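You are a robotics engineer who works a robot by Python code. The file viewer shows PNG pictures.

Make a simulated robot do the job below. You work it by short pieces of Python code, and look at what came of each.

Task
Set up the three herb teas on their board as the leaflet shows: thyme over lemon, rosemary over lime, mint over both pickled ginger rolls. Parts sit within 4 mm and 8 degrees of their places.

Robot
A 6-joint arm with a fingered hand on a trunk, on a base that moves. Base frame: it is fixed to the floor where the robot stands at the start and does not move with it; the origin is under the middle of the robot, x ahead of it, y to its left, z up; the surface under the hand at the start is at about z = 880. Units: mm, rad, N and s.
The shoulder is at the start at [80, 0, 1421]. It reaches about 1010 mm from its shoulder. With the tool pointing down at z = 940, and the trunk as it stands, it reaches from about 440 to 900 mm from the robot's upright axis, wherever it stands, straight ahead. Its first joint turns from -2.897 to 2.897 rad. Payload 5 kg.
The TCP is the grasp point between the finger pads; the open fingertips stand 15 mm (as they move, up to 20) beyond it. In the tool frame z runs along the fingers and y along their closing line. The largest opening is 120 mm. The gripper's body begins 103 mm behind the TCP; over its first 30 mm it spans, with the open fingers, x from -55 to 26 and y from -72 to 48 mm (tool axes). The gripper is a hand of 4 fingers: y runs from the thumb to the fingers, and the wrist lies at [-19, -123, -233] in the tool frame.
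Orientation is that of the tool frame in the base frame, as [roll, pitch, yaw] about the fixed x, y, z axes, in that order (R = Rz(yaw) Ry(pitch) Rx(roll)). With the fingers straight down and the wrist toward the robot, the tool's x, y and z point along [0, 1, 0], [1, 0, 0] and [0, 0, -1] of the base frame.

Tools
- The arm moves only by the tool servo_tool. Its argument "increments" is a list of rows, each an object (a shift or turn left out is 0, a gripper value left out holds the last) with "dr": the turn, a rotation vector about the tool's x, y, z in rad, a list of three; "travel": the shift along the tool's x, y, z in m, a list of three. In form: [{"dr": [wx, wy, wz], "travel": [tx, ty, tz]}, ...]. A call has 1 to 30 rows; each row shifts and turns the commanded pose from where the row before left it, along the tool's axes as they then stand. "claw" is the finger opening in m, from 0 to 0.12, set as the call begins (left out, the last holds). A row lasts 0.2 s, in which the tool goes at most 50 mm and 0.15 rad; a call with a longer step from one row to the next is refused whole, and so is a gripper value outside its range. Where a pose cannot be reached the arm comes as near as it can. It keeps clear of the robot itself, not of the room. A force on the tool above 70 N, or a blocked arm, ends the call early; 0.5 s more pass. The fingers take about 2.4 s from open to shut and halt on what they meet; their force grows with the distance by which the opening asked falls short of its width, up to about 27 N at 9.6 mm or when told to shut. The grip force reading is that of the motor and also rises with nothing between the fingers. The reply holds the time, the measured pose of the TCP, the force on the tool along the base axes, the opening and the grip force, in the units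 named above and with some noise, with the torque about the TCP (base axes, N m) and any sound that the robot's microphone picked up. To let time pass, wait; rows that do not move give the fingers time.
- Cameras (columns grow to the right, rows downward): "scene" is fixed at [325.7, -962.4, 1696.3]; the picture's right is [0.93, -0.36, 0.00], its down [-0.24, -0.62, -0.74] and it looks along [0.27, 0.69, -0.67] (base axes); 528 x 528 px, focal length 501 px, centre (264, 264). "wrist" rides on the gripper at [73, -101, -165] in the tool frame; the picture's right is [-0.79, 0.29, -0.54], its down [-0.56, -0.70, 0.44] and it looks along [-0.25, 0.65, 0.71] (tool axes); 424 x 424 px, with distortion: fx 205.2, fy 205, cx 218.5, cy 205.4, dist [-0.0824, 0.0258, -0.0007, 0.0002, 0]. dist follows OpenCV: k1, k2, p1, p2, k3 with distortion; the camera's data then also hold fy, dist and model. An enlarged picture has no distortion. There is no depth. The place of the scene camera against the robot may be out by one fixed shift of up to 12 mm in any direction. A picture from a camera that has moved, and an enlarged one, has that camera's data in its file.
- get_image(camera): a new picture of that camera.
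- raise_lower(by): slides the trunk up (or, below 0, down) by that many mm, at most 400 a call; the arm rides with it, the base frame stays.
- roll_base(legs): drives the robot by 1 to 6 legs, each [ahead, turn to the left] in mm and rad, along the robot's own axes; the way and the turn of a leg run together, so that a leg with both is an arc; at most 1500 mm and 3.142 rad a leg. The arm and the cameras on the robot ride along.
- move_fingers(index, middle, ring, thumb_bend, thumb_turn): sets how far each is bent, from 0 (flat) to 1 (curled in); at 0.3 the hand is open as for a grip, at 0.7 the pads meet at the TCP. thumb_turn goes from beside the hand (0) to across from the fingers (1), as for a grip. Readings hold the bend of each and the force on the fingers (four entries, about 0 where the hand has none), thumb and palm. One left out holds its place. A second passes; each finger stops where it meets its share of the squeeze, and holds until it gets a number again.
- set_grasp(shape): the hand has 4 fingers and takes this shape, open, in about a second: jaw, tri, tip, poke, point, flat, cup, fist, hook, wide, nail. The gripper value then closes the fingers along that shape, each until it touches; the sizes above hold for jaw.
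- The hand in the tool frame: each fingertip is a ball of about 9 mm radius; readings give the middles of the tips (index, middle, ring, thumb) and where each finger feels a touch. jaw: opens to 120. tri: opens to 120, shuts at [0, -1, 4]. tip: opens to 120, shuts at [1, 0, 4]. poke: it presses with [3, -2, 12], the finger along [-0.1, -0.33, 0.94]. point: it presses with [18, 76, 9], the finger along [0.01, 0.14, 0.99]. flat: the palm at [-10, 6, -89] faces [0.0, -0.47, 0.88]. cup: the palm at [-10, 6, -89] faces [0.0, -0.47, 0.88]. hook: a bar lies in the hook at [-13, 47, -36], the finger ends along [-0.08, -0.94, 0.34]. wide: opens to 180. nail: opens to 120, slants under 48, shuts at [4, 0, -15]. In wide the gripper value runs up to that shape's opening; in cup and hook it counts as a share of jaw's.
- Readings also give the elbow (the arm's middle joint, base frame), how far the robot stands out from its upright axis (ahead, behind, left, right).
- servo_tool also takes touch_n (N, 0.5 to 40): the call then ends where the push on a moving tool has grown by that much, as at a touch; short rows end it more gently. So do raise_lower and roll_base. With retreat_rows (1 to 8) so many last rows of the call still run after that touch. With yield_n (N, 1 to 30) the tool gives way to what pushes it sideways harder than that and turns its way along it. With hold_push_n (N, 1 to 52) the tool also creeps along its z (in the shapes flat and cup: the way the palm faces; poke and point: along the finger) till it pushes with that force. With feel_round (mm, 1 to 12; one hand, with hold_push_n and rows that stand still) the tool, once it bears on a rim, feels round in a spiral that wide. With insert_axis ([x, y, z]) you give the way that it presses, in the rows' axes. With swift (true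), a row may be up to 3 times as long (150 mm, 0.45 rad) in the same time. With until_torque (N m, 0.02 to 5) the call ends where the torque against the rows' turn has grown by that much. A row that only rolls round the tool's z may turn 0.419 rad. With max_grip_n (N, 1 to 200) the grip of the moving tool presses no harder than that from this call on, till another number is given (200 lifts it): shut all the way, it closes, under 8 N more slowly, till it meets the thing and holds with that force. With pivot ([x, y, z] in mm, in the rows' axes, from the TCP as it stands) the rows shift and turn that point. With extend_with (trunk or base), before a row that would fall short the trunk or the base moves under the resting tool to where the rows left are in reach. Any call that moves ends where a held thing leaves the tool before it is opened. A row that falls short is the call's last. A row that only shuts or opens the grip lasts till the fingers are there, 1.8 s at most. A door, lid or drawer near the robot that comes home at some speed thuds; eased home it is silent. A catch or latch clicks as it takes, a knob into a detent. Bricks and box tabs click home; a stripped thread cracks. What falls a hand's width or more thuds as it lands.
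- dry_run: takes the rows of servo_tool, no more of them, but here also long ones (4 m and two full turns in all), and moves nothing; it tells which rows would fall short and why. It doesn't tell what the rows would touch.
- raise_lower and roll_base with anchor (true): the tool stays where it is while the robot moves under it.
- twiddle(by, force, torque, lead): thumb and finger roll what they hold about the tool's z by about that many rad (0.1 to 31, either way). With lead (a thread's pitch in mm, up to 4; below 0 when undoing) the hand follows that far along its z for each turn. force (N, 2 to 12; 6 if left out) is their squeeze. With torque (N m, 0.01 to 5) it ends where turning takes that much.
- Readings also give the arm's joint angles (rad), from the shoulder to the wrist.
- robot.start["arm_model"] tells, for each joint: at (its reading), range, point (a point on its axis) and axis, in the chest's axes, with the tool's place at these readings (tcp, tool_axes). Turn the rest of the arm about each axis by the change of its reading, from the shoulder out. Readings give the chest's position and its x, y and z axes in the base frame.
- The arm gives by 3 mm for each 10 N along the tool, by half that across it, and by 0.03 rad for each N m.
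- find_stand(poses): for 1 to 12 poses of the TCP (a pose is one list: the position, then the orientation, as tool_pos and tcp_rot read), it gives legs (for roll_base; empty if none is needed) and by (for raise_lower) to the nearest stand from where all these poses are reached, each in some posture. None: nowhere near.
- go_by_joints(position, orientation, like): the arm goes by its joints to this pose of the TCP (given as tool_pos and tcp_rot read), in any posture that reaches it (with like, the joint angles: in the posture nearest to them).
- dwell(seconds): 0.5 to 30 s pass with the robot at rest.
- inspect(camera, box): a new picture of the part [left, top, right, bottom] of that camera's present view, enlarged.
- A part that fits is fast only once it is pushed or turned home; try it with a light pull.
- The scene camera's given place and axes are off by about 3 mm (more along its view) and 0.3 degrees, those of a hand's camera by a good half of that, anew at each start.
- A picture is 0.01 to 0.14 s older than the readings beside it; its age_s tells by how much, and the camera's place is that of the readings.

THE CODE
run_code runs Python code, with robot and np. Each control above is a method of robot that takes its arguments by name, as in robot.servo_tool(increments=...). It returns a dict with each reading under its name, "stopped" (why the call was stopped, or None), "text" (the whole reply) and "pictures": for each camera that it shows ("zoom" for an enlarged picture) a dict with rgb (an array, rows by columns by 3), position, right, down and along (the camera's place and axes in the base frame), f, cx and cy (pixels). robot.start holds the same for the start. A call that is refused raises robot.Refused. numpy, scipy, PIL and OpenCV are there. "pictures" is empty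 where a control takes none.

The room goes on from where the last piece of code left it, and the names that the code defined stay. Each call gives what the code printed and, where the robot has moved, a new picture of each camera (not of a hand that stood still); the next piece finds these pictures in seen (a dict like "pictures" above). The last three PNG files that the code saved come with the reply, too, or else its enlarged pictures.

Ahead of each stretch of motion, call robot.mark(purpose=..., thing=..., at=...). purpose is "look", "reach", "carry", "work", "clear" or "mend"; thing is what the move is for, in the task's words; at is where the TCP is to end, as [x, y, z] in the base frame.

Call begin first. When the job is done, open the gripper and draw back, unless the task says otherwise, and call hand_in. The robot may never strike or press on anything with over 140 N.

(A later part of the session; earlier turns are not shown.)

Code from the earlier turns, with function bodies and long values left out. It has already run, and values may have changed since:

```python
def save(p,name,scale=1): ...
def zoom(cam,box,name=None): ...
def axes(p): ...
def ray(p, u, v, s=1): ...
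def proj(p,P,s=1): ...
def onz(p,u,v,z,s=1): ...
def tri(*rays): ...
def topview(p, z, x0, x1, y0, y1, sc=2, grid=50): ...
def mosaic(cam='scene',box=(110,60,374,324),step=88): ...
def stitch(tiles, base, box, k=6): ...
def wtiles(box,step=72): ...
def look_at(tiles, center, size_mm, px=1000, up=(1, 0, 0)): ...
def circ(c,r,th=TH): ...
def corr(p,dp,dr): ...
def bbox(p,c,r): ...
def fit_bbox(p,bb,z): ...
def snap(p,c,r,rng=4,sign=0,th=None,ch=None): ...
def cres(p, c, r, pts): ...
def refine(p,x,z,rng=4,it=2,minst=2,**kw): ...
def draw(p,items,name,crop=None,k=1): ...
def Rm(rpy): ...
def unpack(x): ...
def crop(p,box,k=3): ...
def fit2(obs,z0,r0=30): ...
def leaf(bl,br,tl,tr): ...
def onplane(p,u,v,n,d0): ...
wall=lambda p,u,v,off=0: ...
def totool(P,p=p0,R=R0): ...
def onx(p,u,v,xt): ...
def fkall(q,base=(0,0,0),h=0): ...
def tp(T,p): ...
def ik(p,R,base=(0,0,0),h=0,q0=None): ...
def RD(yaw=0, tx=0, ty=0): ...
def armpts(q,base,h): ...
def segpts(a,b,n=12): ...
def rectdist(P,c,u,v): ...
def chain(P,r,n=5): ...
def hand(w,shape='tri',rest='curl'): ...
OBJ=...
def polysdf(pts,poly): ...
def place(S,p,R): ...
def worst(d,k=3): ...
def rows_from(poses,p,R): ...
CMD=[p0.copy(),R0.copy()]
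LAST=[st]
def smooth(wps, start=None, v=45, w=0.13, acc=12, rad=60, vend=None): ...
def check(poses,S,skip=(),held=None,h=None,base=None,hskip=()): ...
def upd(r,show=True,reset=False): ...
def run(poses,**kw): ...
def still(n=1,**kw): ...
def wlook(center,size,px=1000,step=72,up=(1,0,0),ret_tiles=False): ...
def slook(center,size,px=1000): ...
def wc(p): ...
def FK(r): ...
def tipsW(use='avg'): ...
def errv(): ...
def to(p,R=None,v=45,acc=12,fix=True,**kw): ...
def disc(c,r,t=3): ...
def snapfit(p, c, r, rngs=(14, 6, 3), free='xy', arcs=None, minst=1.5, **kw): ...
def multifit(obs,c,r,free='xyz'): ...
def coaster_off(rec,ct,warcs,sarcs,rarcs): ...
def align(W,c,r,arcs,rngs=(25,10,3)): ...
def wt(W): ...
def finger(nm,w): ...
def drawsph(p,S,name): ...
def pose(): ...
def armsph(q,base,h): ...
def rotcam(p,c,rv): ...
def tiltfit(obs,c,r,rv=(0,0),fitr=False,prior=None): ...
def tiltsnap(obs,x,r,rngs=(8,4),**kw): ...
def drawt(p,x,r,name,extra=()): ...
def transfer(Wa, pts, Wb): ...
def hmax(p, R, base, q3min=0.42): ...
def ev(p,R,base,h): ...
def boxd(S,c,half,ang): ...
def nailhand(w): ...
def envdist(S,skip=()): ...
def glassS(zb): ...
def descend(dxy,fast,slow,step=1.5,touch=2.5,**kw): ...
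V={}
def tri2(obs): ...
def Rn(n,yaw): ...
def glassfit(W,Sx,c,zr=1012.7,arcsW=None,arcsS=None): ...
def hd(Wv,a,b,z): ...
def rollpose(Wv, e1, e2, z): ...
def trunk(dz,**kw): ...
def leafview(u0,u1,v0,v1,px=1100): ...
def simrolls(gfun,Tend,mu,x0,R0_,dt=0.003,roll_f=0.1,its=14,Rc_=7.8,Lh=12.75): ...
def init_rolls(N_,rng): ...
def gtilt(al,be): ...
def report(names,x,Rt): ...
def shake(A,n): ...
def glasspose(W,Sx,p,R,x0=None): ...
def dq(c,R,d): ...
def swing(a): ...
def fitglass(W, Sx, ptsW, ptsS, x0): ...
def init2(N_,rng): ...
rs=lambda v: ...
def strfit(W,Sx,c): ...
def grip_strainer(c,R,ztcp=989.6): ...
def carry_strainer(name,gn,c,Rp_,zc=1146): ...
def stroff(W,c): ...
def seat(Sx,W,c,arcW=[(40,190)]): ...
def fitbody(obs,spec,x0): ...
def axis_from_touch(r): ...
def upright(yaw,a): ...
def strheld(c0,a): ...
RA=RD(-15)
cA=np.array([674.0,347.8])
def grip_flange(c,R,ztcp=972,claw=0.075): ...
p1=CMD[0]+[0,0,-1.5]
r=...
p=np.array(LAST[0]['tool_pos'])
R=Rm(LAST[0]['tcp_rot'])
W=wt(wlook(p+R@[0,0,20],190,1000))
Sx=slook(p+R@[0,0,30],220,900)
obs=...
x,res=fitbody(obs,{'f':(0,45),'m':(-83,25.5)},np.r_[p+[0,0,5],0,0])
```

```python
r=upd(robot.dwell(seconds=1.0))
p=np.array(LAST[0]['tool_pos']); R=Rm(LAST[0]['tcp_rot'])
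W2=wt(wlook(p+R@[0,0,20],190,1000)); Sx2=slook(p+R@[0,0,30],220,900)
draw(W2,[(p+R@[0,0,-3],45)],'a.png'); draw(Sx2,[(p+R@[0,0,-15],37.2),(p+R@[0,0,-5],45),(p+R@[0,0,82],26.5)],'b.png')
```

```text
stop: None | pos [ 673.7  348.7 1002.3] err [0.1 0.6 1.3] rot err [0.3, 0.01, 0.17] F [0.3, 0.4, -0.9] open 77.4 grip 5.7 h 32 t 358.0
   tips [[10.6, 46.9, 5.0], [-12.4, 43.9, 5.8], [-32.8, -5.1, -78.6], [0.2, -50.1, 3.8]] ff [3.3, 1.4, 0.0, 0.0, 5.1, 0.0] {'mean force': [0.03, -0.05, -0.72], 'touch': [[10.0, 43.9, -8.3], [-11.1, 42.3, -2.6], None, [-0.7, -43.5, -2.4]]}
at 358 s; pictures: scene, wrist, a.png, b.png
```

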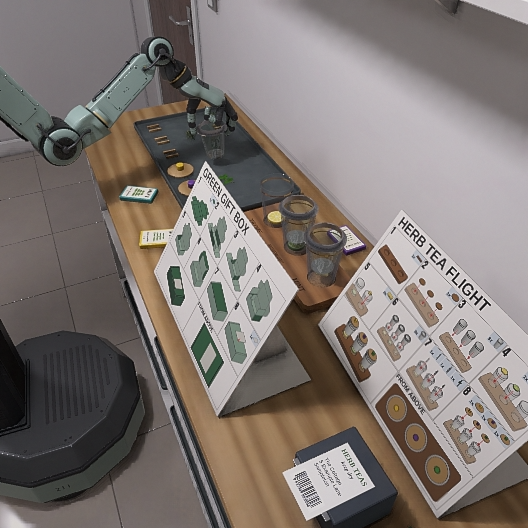

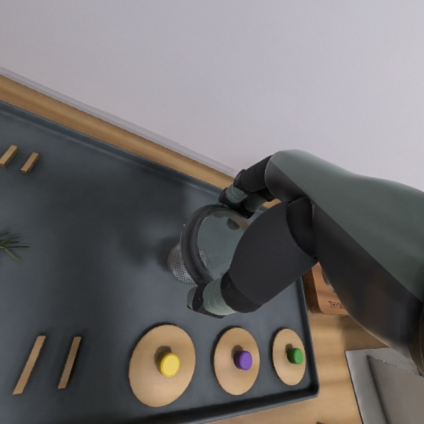

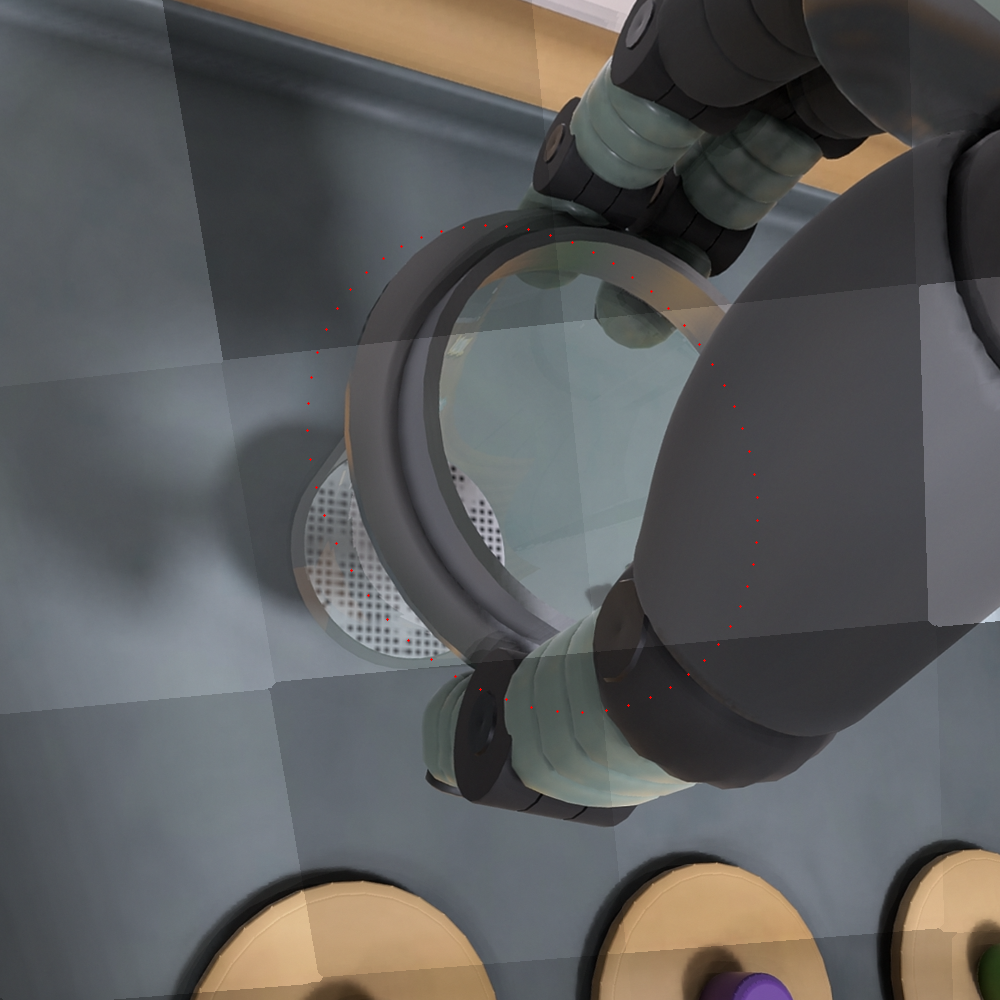

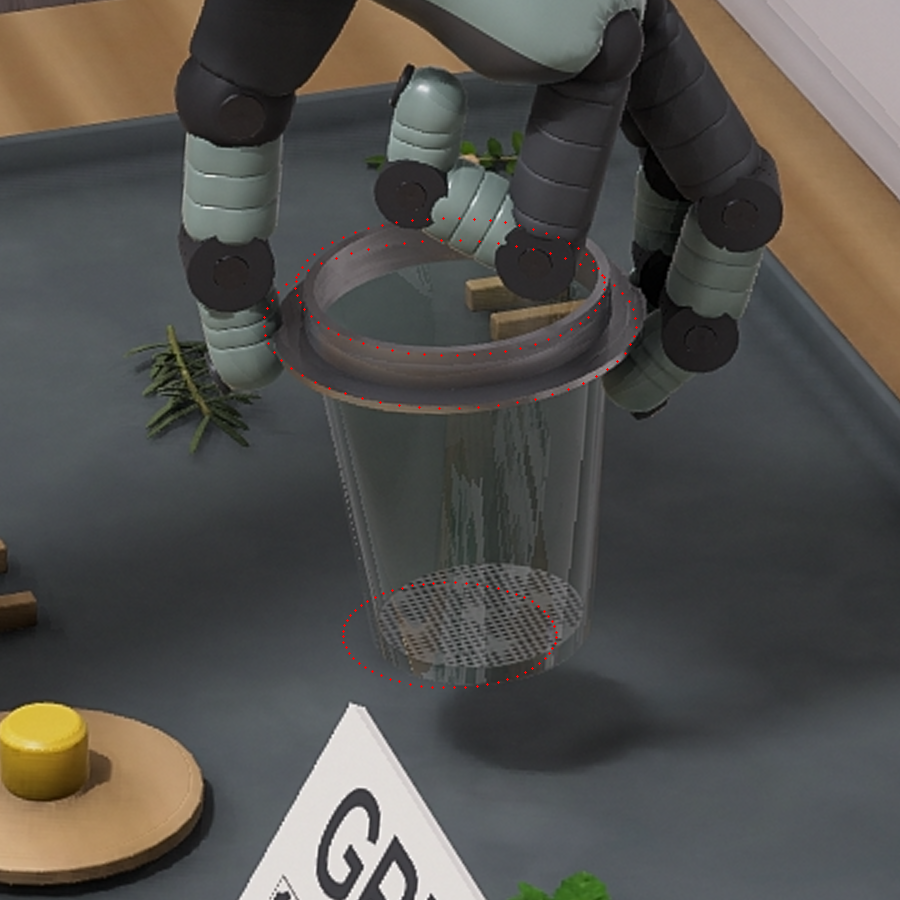

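```python
c1=np.array([733.6,-10.8])
c0=np.array([-4.8,1.7,-6.7]); a=R.T@np.array([0.065,-0.008,-1]); a/=np.linalg.norm(a)
R1=upright(-25,a); print((R1@a).round(3))
OBJ.pop('iA',None); OBJ['G1'][0]='go'
T=np.r_[c1,1085]-R1@c0
ps=smooth([([*CMD[0][:2],1060],CMD[1]),([715,110,1132],R1),([*T[:2],1132],R1),(T,R1)],rad=22,v=48,acc=13)
ok,cl=check(ps,hand(80,'tri'),held=strheld(c0,a))
if ok and cl>4:
    r=run(ps)
    p=np.array(r['tool_pos']); R=Rm(r['tcp_rot'])
    W=wt(wlook(p+R@[0,0,30],190,1000)); Sx=slook(p+R@[0,0,40],220,900)
    draw(W,[(p+R@c0,45),(np.r_[c1,1012],41)],'a.png'); draw(Sx,[(p+R@c0+[0,0,3],45),(p+R@c0-[0,0,82],25.5),(np.r_[c1,1012.7],41)],'b.png')
    print(p+R@c0)
```

```text
[ 0. -0. -1.]
rows 14 ikerr 0.0 q3min 1.54 q5max 1.83 dq 0.08 [('held-G1', 9.1), ('G1', 35.8), ('held-I2', 41.6), ('held-G2', 45.4)]
stop: None | pos [ 734.7   -5.4 1078. ] err [ 1.   0.2 -0.4] rot err [0.25, 0.28, 0.08] F [0.0, 0.0, 0.3] open 77.2 grip 6.0 h 32 t 361.3
   tips [[10.6, 46.9, 5.0], [-12.7, 44.6, 5.5], [-32.8, -5.1, -78.6], [-0.4, -50.3, 3.9]] ff [3.1, 1.7, 0.0, 0.0, 4.8, 0.1] {'touch': [[9.1, 44.7, -8.0], [-11.0, 40.8, -2.0], None, [-1.0, -43.0, -2.4]], "joints allow a turn about the tool's z of": [1.745, -1.571]}
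[ 734.7  -10.7 1084.6]
at 361 s; pictures: scene, wrist, a.png, b.png
```

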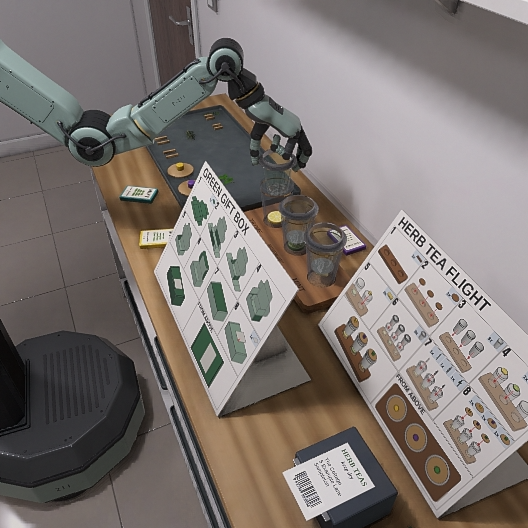

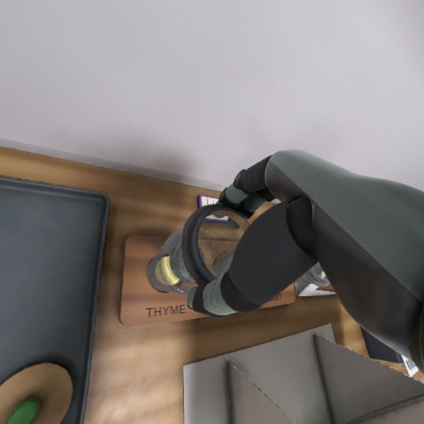

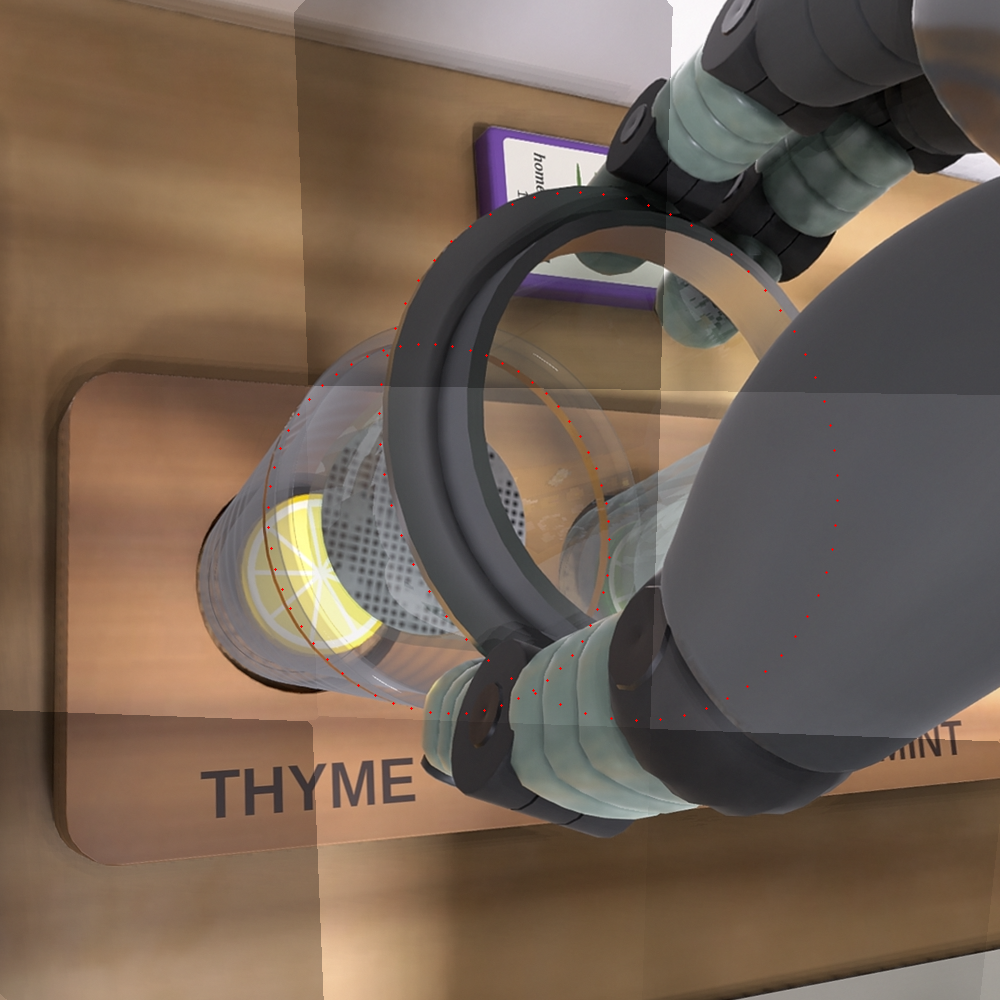

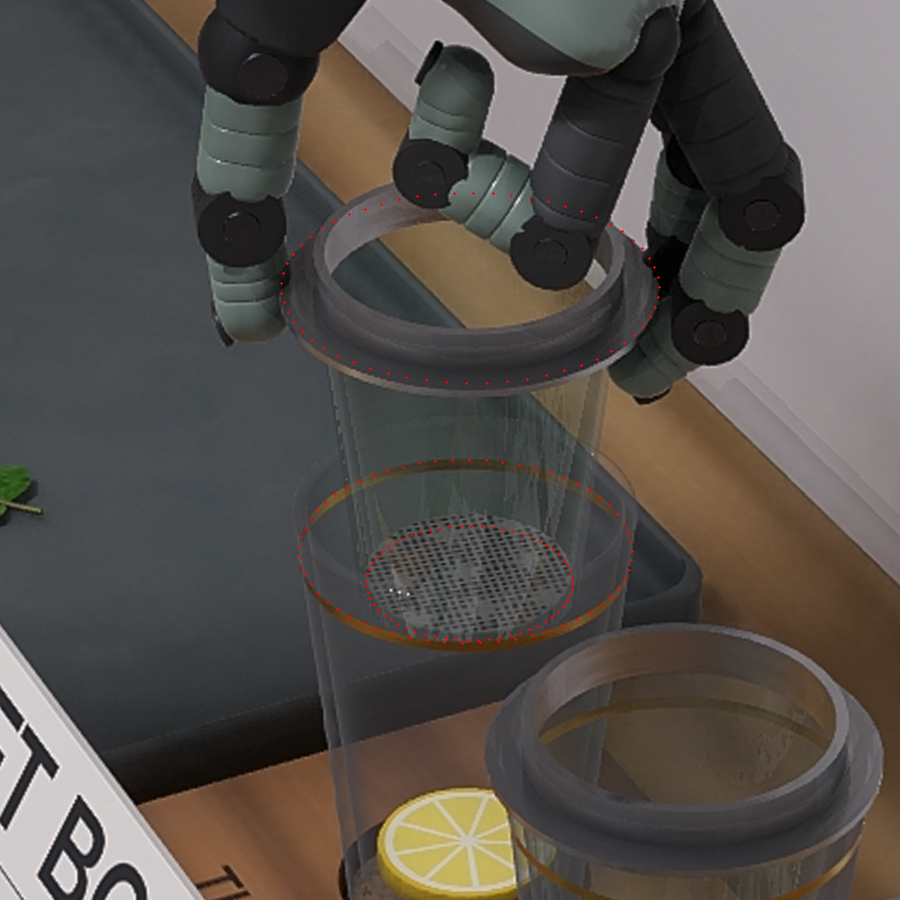

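```python
r=run(smooth([(CMD[0]+[-0.6,0.6,-36.5],CMD[1])],v=14,acc=7,vend=3))
if not r['stopped']:
    r=still(2,claw=0.081)
p=np.array(r['tool_pos']); R=Rm(r['tcp_rot'])
W=wt(wlook(p+R@[0,0,10],170,1000)); Sx=slook([*c1,1010],200,900)
draw(W,[(np.r_[c1,1027],45),(np.r_[c1,1012],41)],'a.png'); draw(Sx,[(np.r_[c1,1027.5],45),(np.r_[c1,1012.7],41)],'b.png')
```

```text
stop: None | pos [ 733.8   -6.2 1040.7] err [ 0.7 -1.2 -1.2] rot err [0.3, 0.38, 0.08] F [0.6, 0.5, -0.4] open 77.2 grip 6.2 h 32 t 362.5
   tips [[11.8, 46.1, 4.6], [-12.7, 44.6, 5.5], [-32.8, -5.1, -78.6], [-0.4, -50.3, 3.9]] ff [3.0, 1.7, 0.0, 0.0, 4.8, 0.0] {'touch': [[10.1, 44.7, -8.1], [-11.6, 41.7, -1.7], None, [-1.4, -43.8, -2.0]], "joints allow a turn about the tool's z of": [1.745, -1.571]}
stop: None | pos [ 734.    -6.5 1040.4] err [ 0.9 -1.5 -1.5] rot err [0.25, 0.28, 0.08] F [-0.5, -0.6, -0.4] open 79.8 grip 0.1 h 32 t 363.2
   tips [[10.7, 48.0, 5.4], [-12.1, 45.6, 5.5], [-32.8, -5.1, -78.6], [-0.3, -51.8, 4.3]] ff [0.4, 0.5, 0.1, 0.1, 0.5, 0.0] {'mean force': [0.24, -0.47, -0.9], 'touch': [[9.1, 45.0, -8.2], [-9.2, 44.8, 3.4], None, [-1.0, -42.8, -0.4]], "joints allow a turn about the tool's z of": [1.745, -1.571]}
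at 363 s; pictures: scene, wrist, a.png, b.png
```

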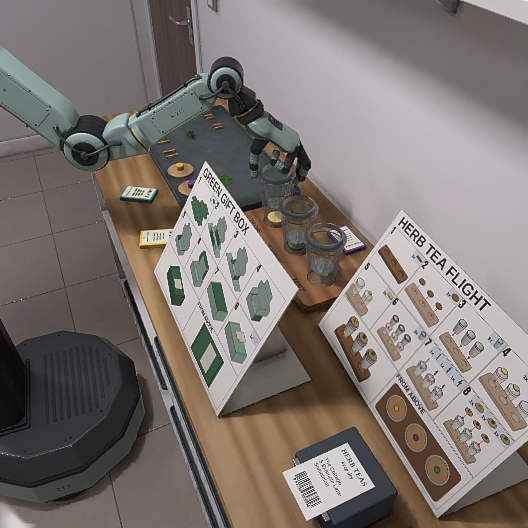

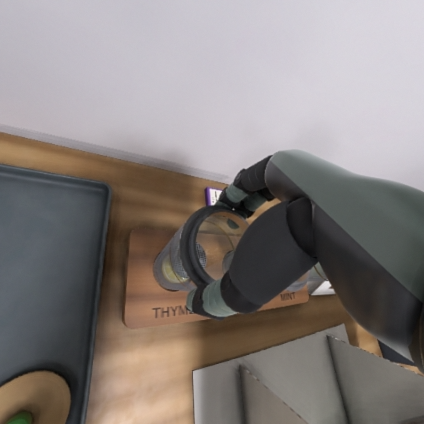

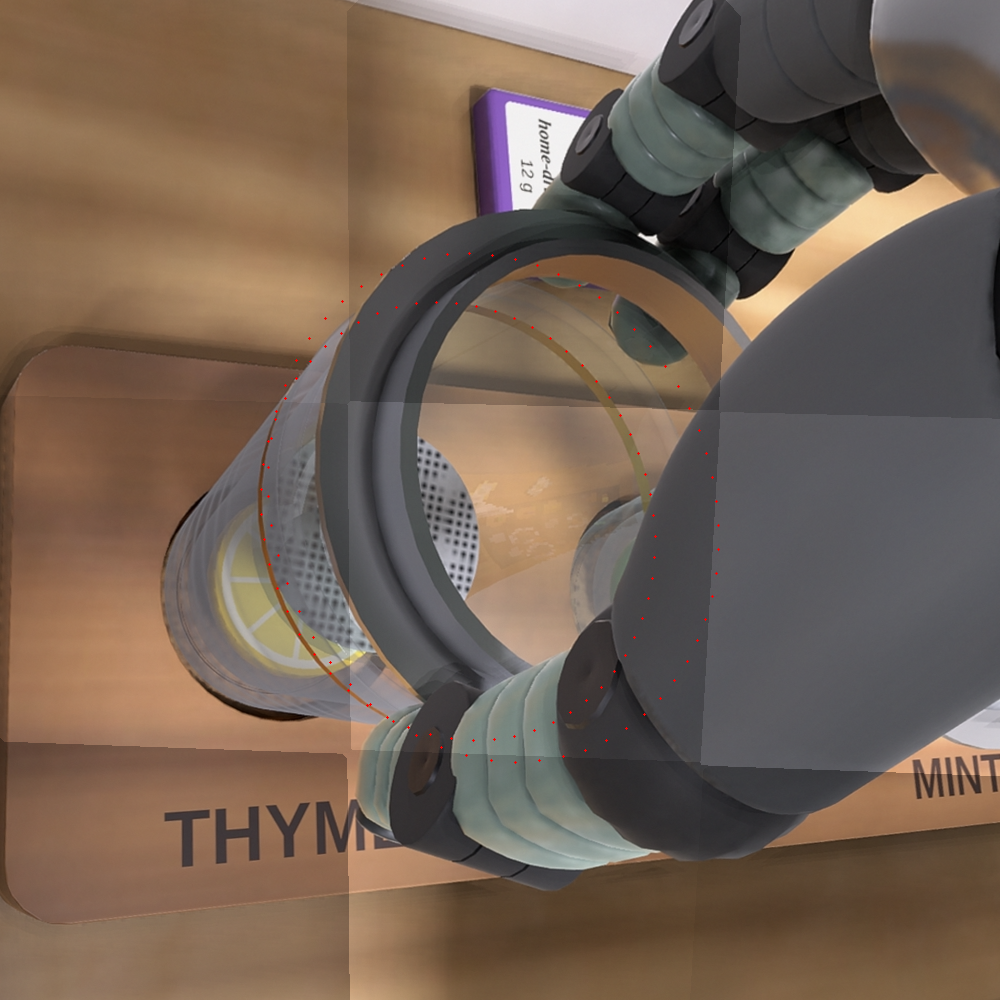

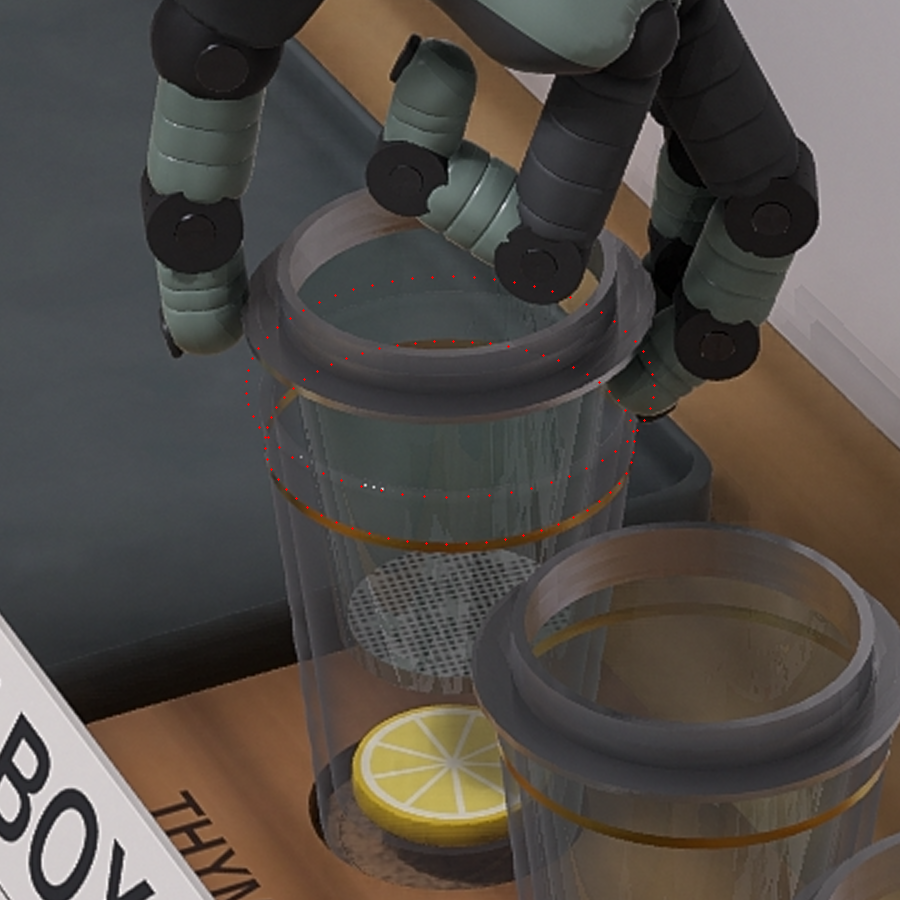

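```python
print(LAST[0]['bend'])
r=upd(robot.move_fingers(index=0.425,middle=0.412))
print(r['bend'])
p=np.array(r['tool_pos']); R=Rm(r['tcp_rot'])
W=wt(wlook(p+R@[0,0,10],170,1000)); Sx=slook([*c1,1010],200,900)
draw(W,[(np.r_[c1,1027],45),(np.r_[c1,1012],41)],'a.png'); draw(Sx,[(np.r_[c1,1027.5],45),(np.r_[c1,1012.7],41)],'b.png')
```

```text
[0.44, 0.46, 1.0, 0.42, 0.99]
stop: None | pos [ 733.9   -6.5 1040.7] err [ 0.8 -1.5 -1.2] rot err [0.25, 0.28, 0.08] F [0.3, -0.2, -0.1] open 87.5 grip 0.0 h 32 t 364.5
   tips [[7.9, 51.4, 5.6], [-13.9, 53.1, 5.5], [-32.8, -5.1, -78.6], [-1.9, -51.2, 3.9]] ff [0.1, 0.1, 0.0, 0.0, 0.1, 0.0] {'mean force': [0.03, 0.09, -0.17]}
[0.42, 0.41, 1.0, 0.42, 0.99]
at 364 s; pictures: scene, wrist, a.png, b.png
```

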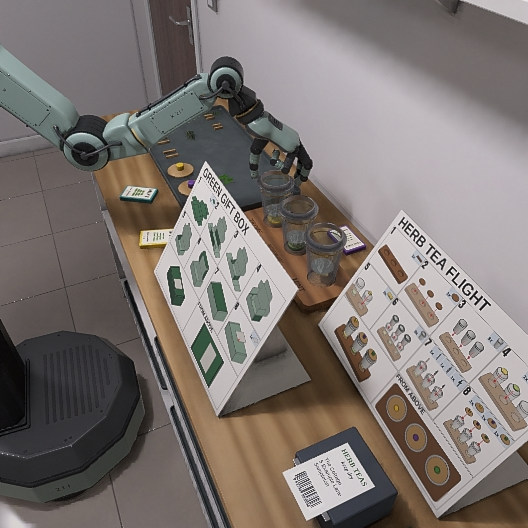

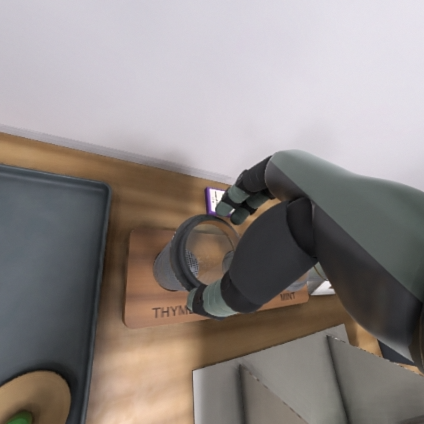

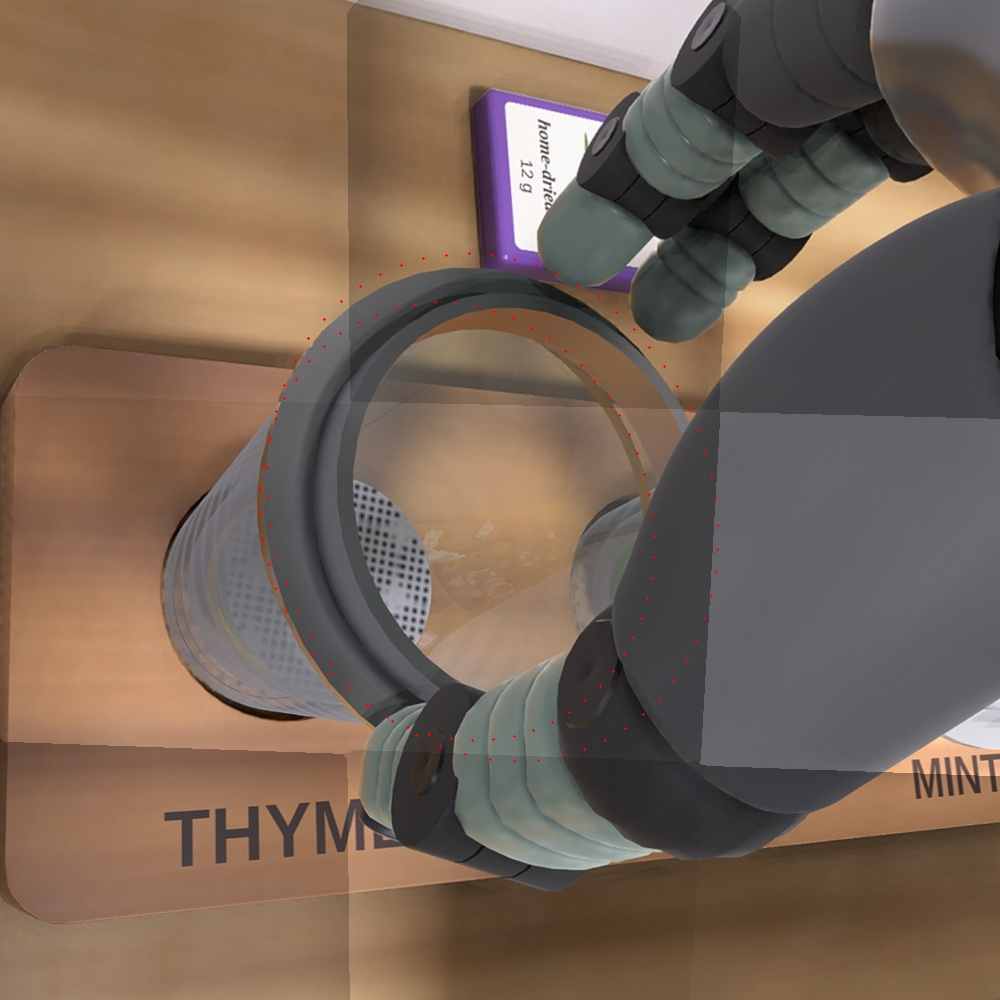

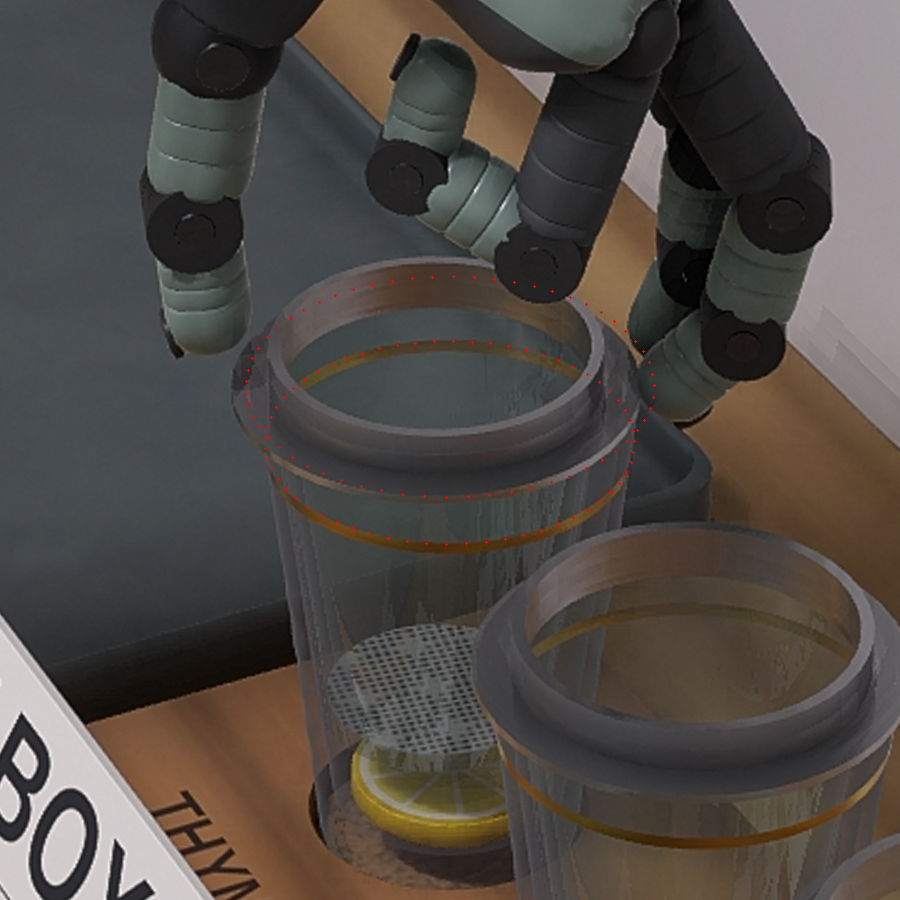

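```python
def stroffs(c,W=None):
    Sx=slook([*c,1015],170,1000)
    a=snapfit(Sx,[*c,1038.5],37.2,rngs=(24,10,4),free='xy',arcs=[(-20,160)])
    g=snapfit(Sx,[*c,1012.7],41,rngs=(10,4),free='xy',arcs=[(190,300)])
    print('scene collar',a[::2],'ring',g[::2])
    draw(Sx,[(a[0][:3],37.2),(a[0][:3]-[0,0,10.6],45),(g[0][:3],41)],'b.png')
    if W is not None:
        f=snapfit(W,[*a[0][:2],1026.5],45,rngs=(14,6,3),free='xy',arcs=[(20,150)])
        print('wrist flange',f[::2]); draw(W,[(f[0][:3],45),(np.r_[c,1012],41)],'a.png')
    return a[0][:2]
s1=stroffs(c1,W)
```

```text
scene collar (array([ 730.5,  -11. , 1038.5,   37.2]), (77, 120, 0.51)) ring (array([ 733.3,  -10.4, 1012.7,   41. ]), (74, 74, 0.36))
wrist flange (array([ 731.1,  -10.5, 1026.5,   45. ]), (76, 87, 0.4))
at 364 s; pictures: b.png, a.png
```

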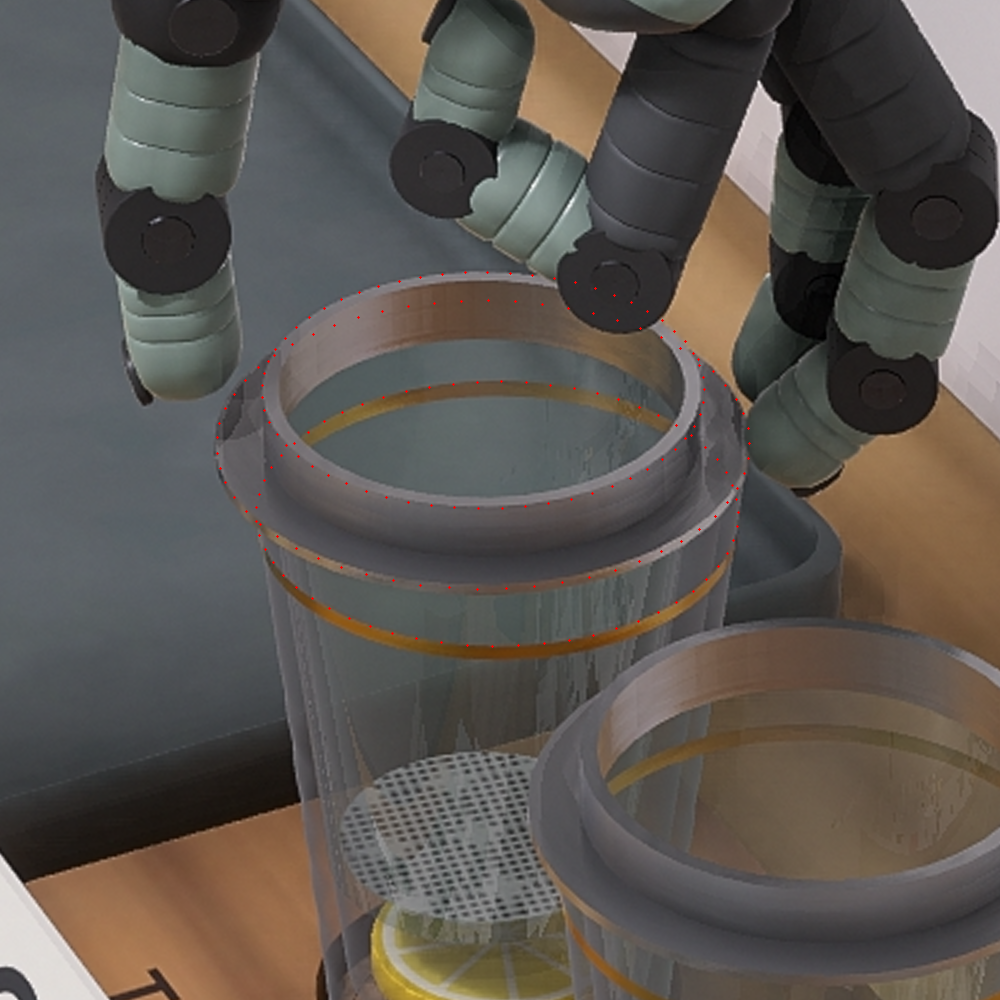

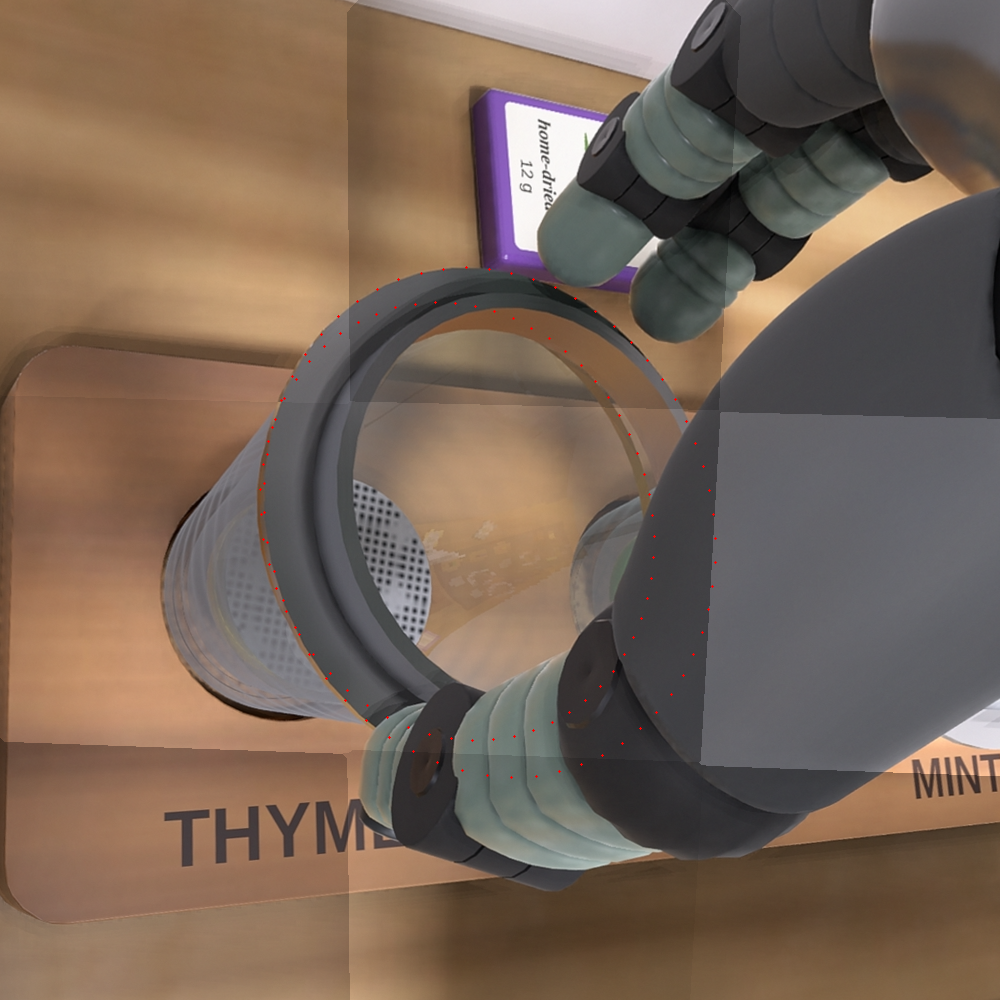

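```python
OBJ['I1']=['io',730.8,-10.8,940.5]; OBJ['G1'][0]='g'
print({k:(type(v), len(v) if isinstance(v,(list,tuple)) else '') for k,v in V.items()})
z=robot.inspect(camera='scene',box=[370,315,470,415])['pictures']['zoom']; save(z,'a.png')
z=robot.inspect(camera='scene',box=[400,385,500,485])['pictures']['zoom']; save(z,'b.png')
```

```text
{'lemon': (<class 'list'>, 5), 'lime': (<class 'list'>, 4), 'gin1': (<class 'list'>, 3), 'gin2': (<class 'list'>, 3), 'rose': (<class 'list'>, 6), 'mint': (<class 'list'>, 5), 'lids': (<class 'list'>, 2), 'thyme': (<class 'list'>, 4)}
at 364 s; pictures: a.png, b.png
```

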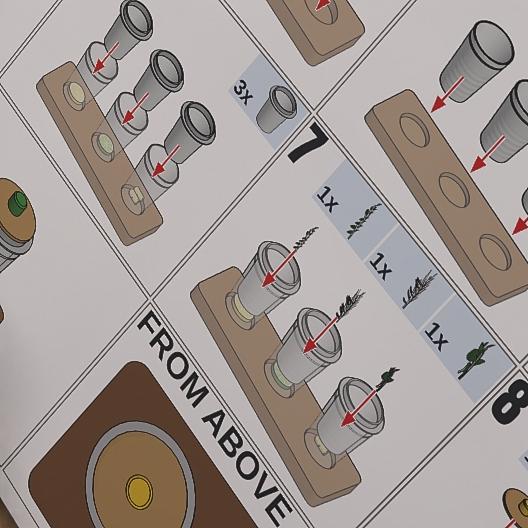

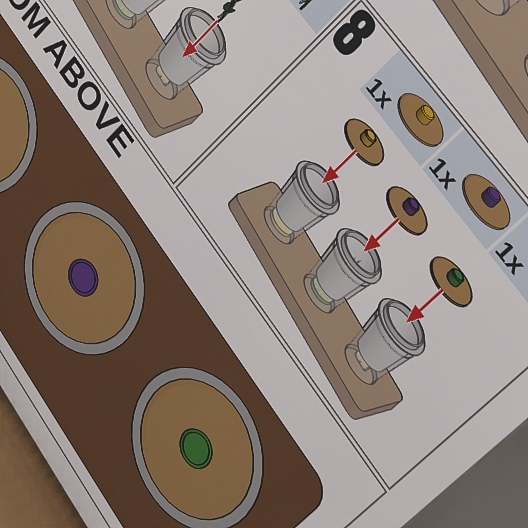

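```python
from PIL import Image
def mont(vs,name,px=600,cols=3):
    ims=[Image.fromarray(v['rgb']).resize((px,px)) for v in vs]; rows=(len(ims)+cols-1)//cols
    M=Image.new('RGB',(px*cols,px*rows))
    for i,im in enumerate(ims): M.paste(im,((i%cols)*px,(i//cols)*px))
    M.save(name)
mont(V['thyme'],'a.png',700,2); mont(V['rose'],'b.png',600,3); mont(V['mint'],'c.png',600,3)
for k in ('thyme','rose','mint'):
    for v in V[k]: print(k,np.round(v['position']),v['rgb'].shape,round(v['f']))
```

```text
thyme [ 568.  710. 1215.] (800, 800, 3) 2347
thyme [ 649.  637. 1096.] (900, 900, 3) 1643
thyme [ 651.  634. 1071.] (900, 900, 3) 1499
thyme [ 331. -960. 1689.] (900, 900, 3) 15289
rose [ 516.  496. 1214.] (800, 800, 3) 2192
rose [ 518.  497. 1157.] (800, 800, 3) 1871
rose [ 649.  637. 1096.] (900, 900, 3) 1517
rose [ 651.  634. 1071.] (900, 900, 3) 1354
rose [ 501.  608. 1109.] (900, 900, 3) 1876
rose [ 331. -960. 1689.] (900, 900, 3) 14263
mint [ 516.  496. 1214.] (800, 800, 3) 2715
mint [ 518.  497. 1157.] (800, 800, 3) 2460
mint [ 331. -960. 1689.] (900, 900, 3) 12182
mint [ 760.  296. 1186.] (900, 900, 3) 2528
mint [ 628.  247. 1178.] (900, 900, 3) 2397
at 364 s; pictures: a.png, b.png, c.png
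```

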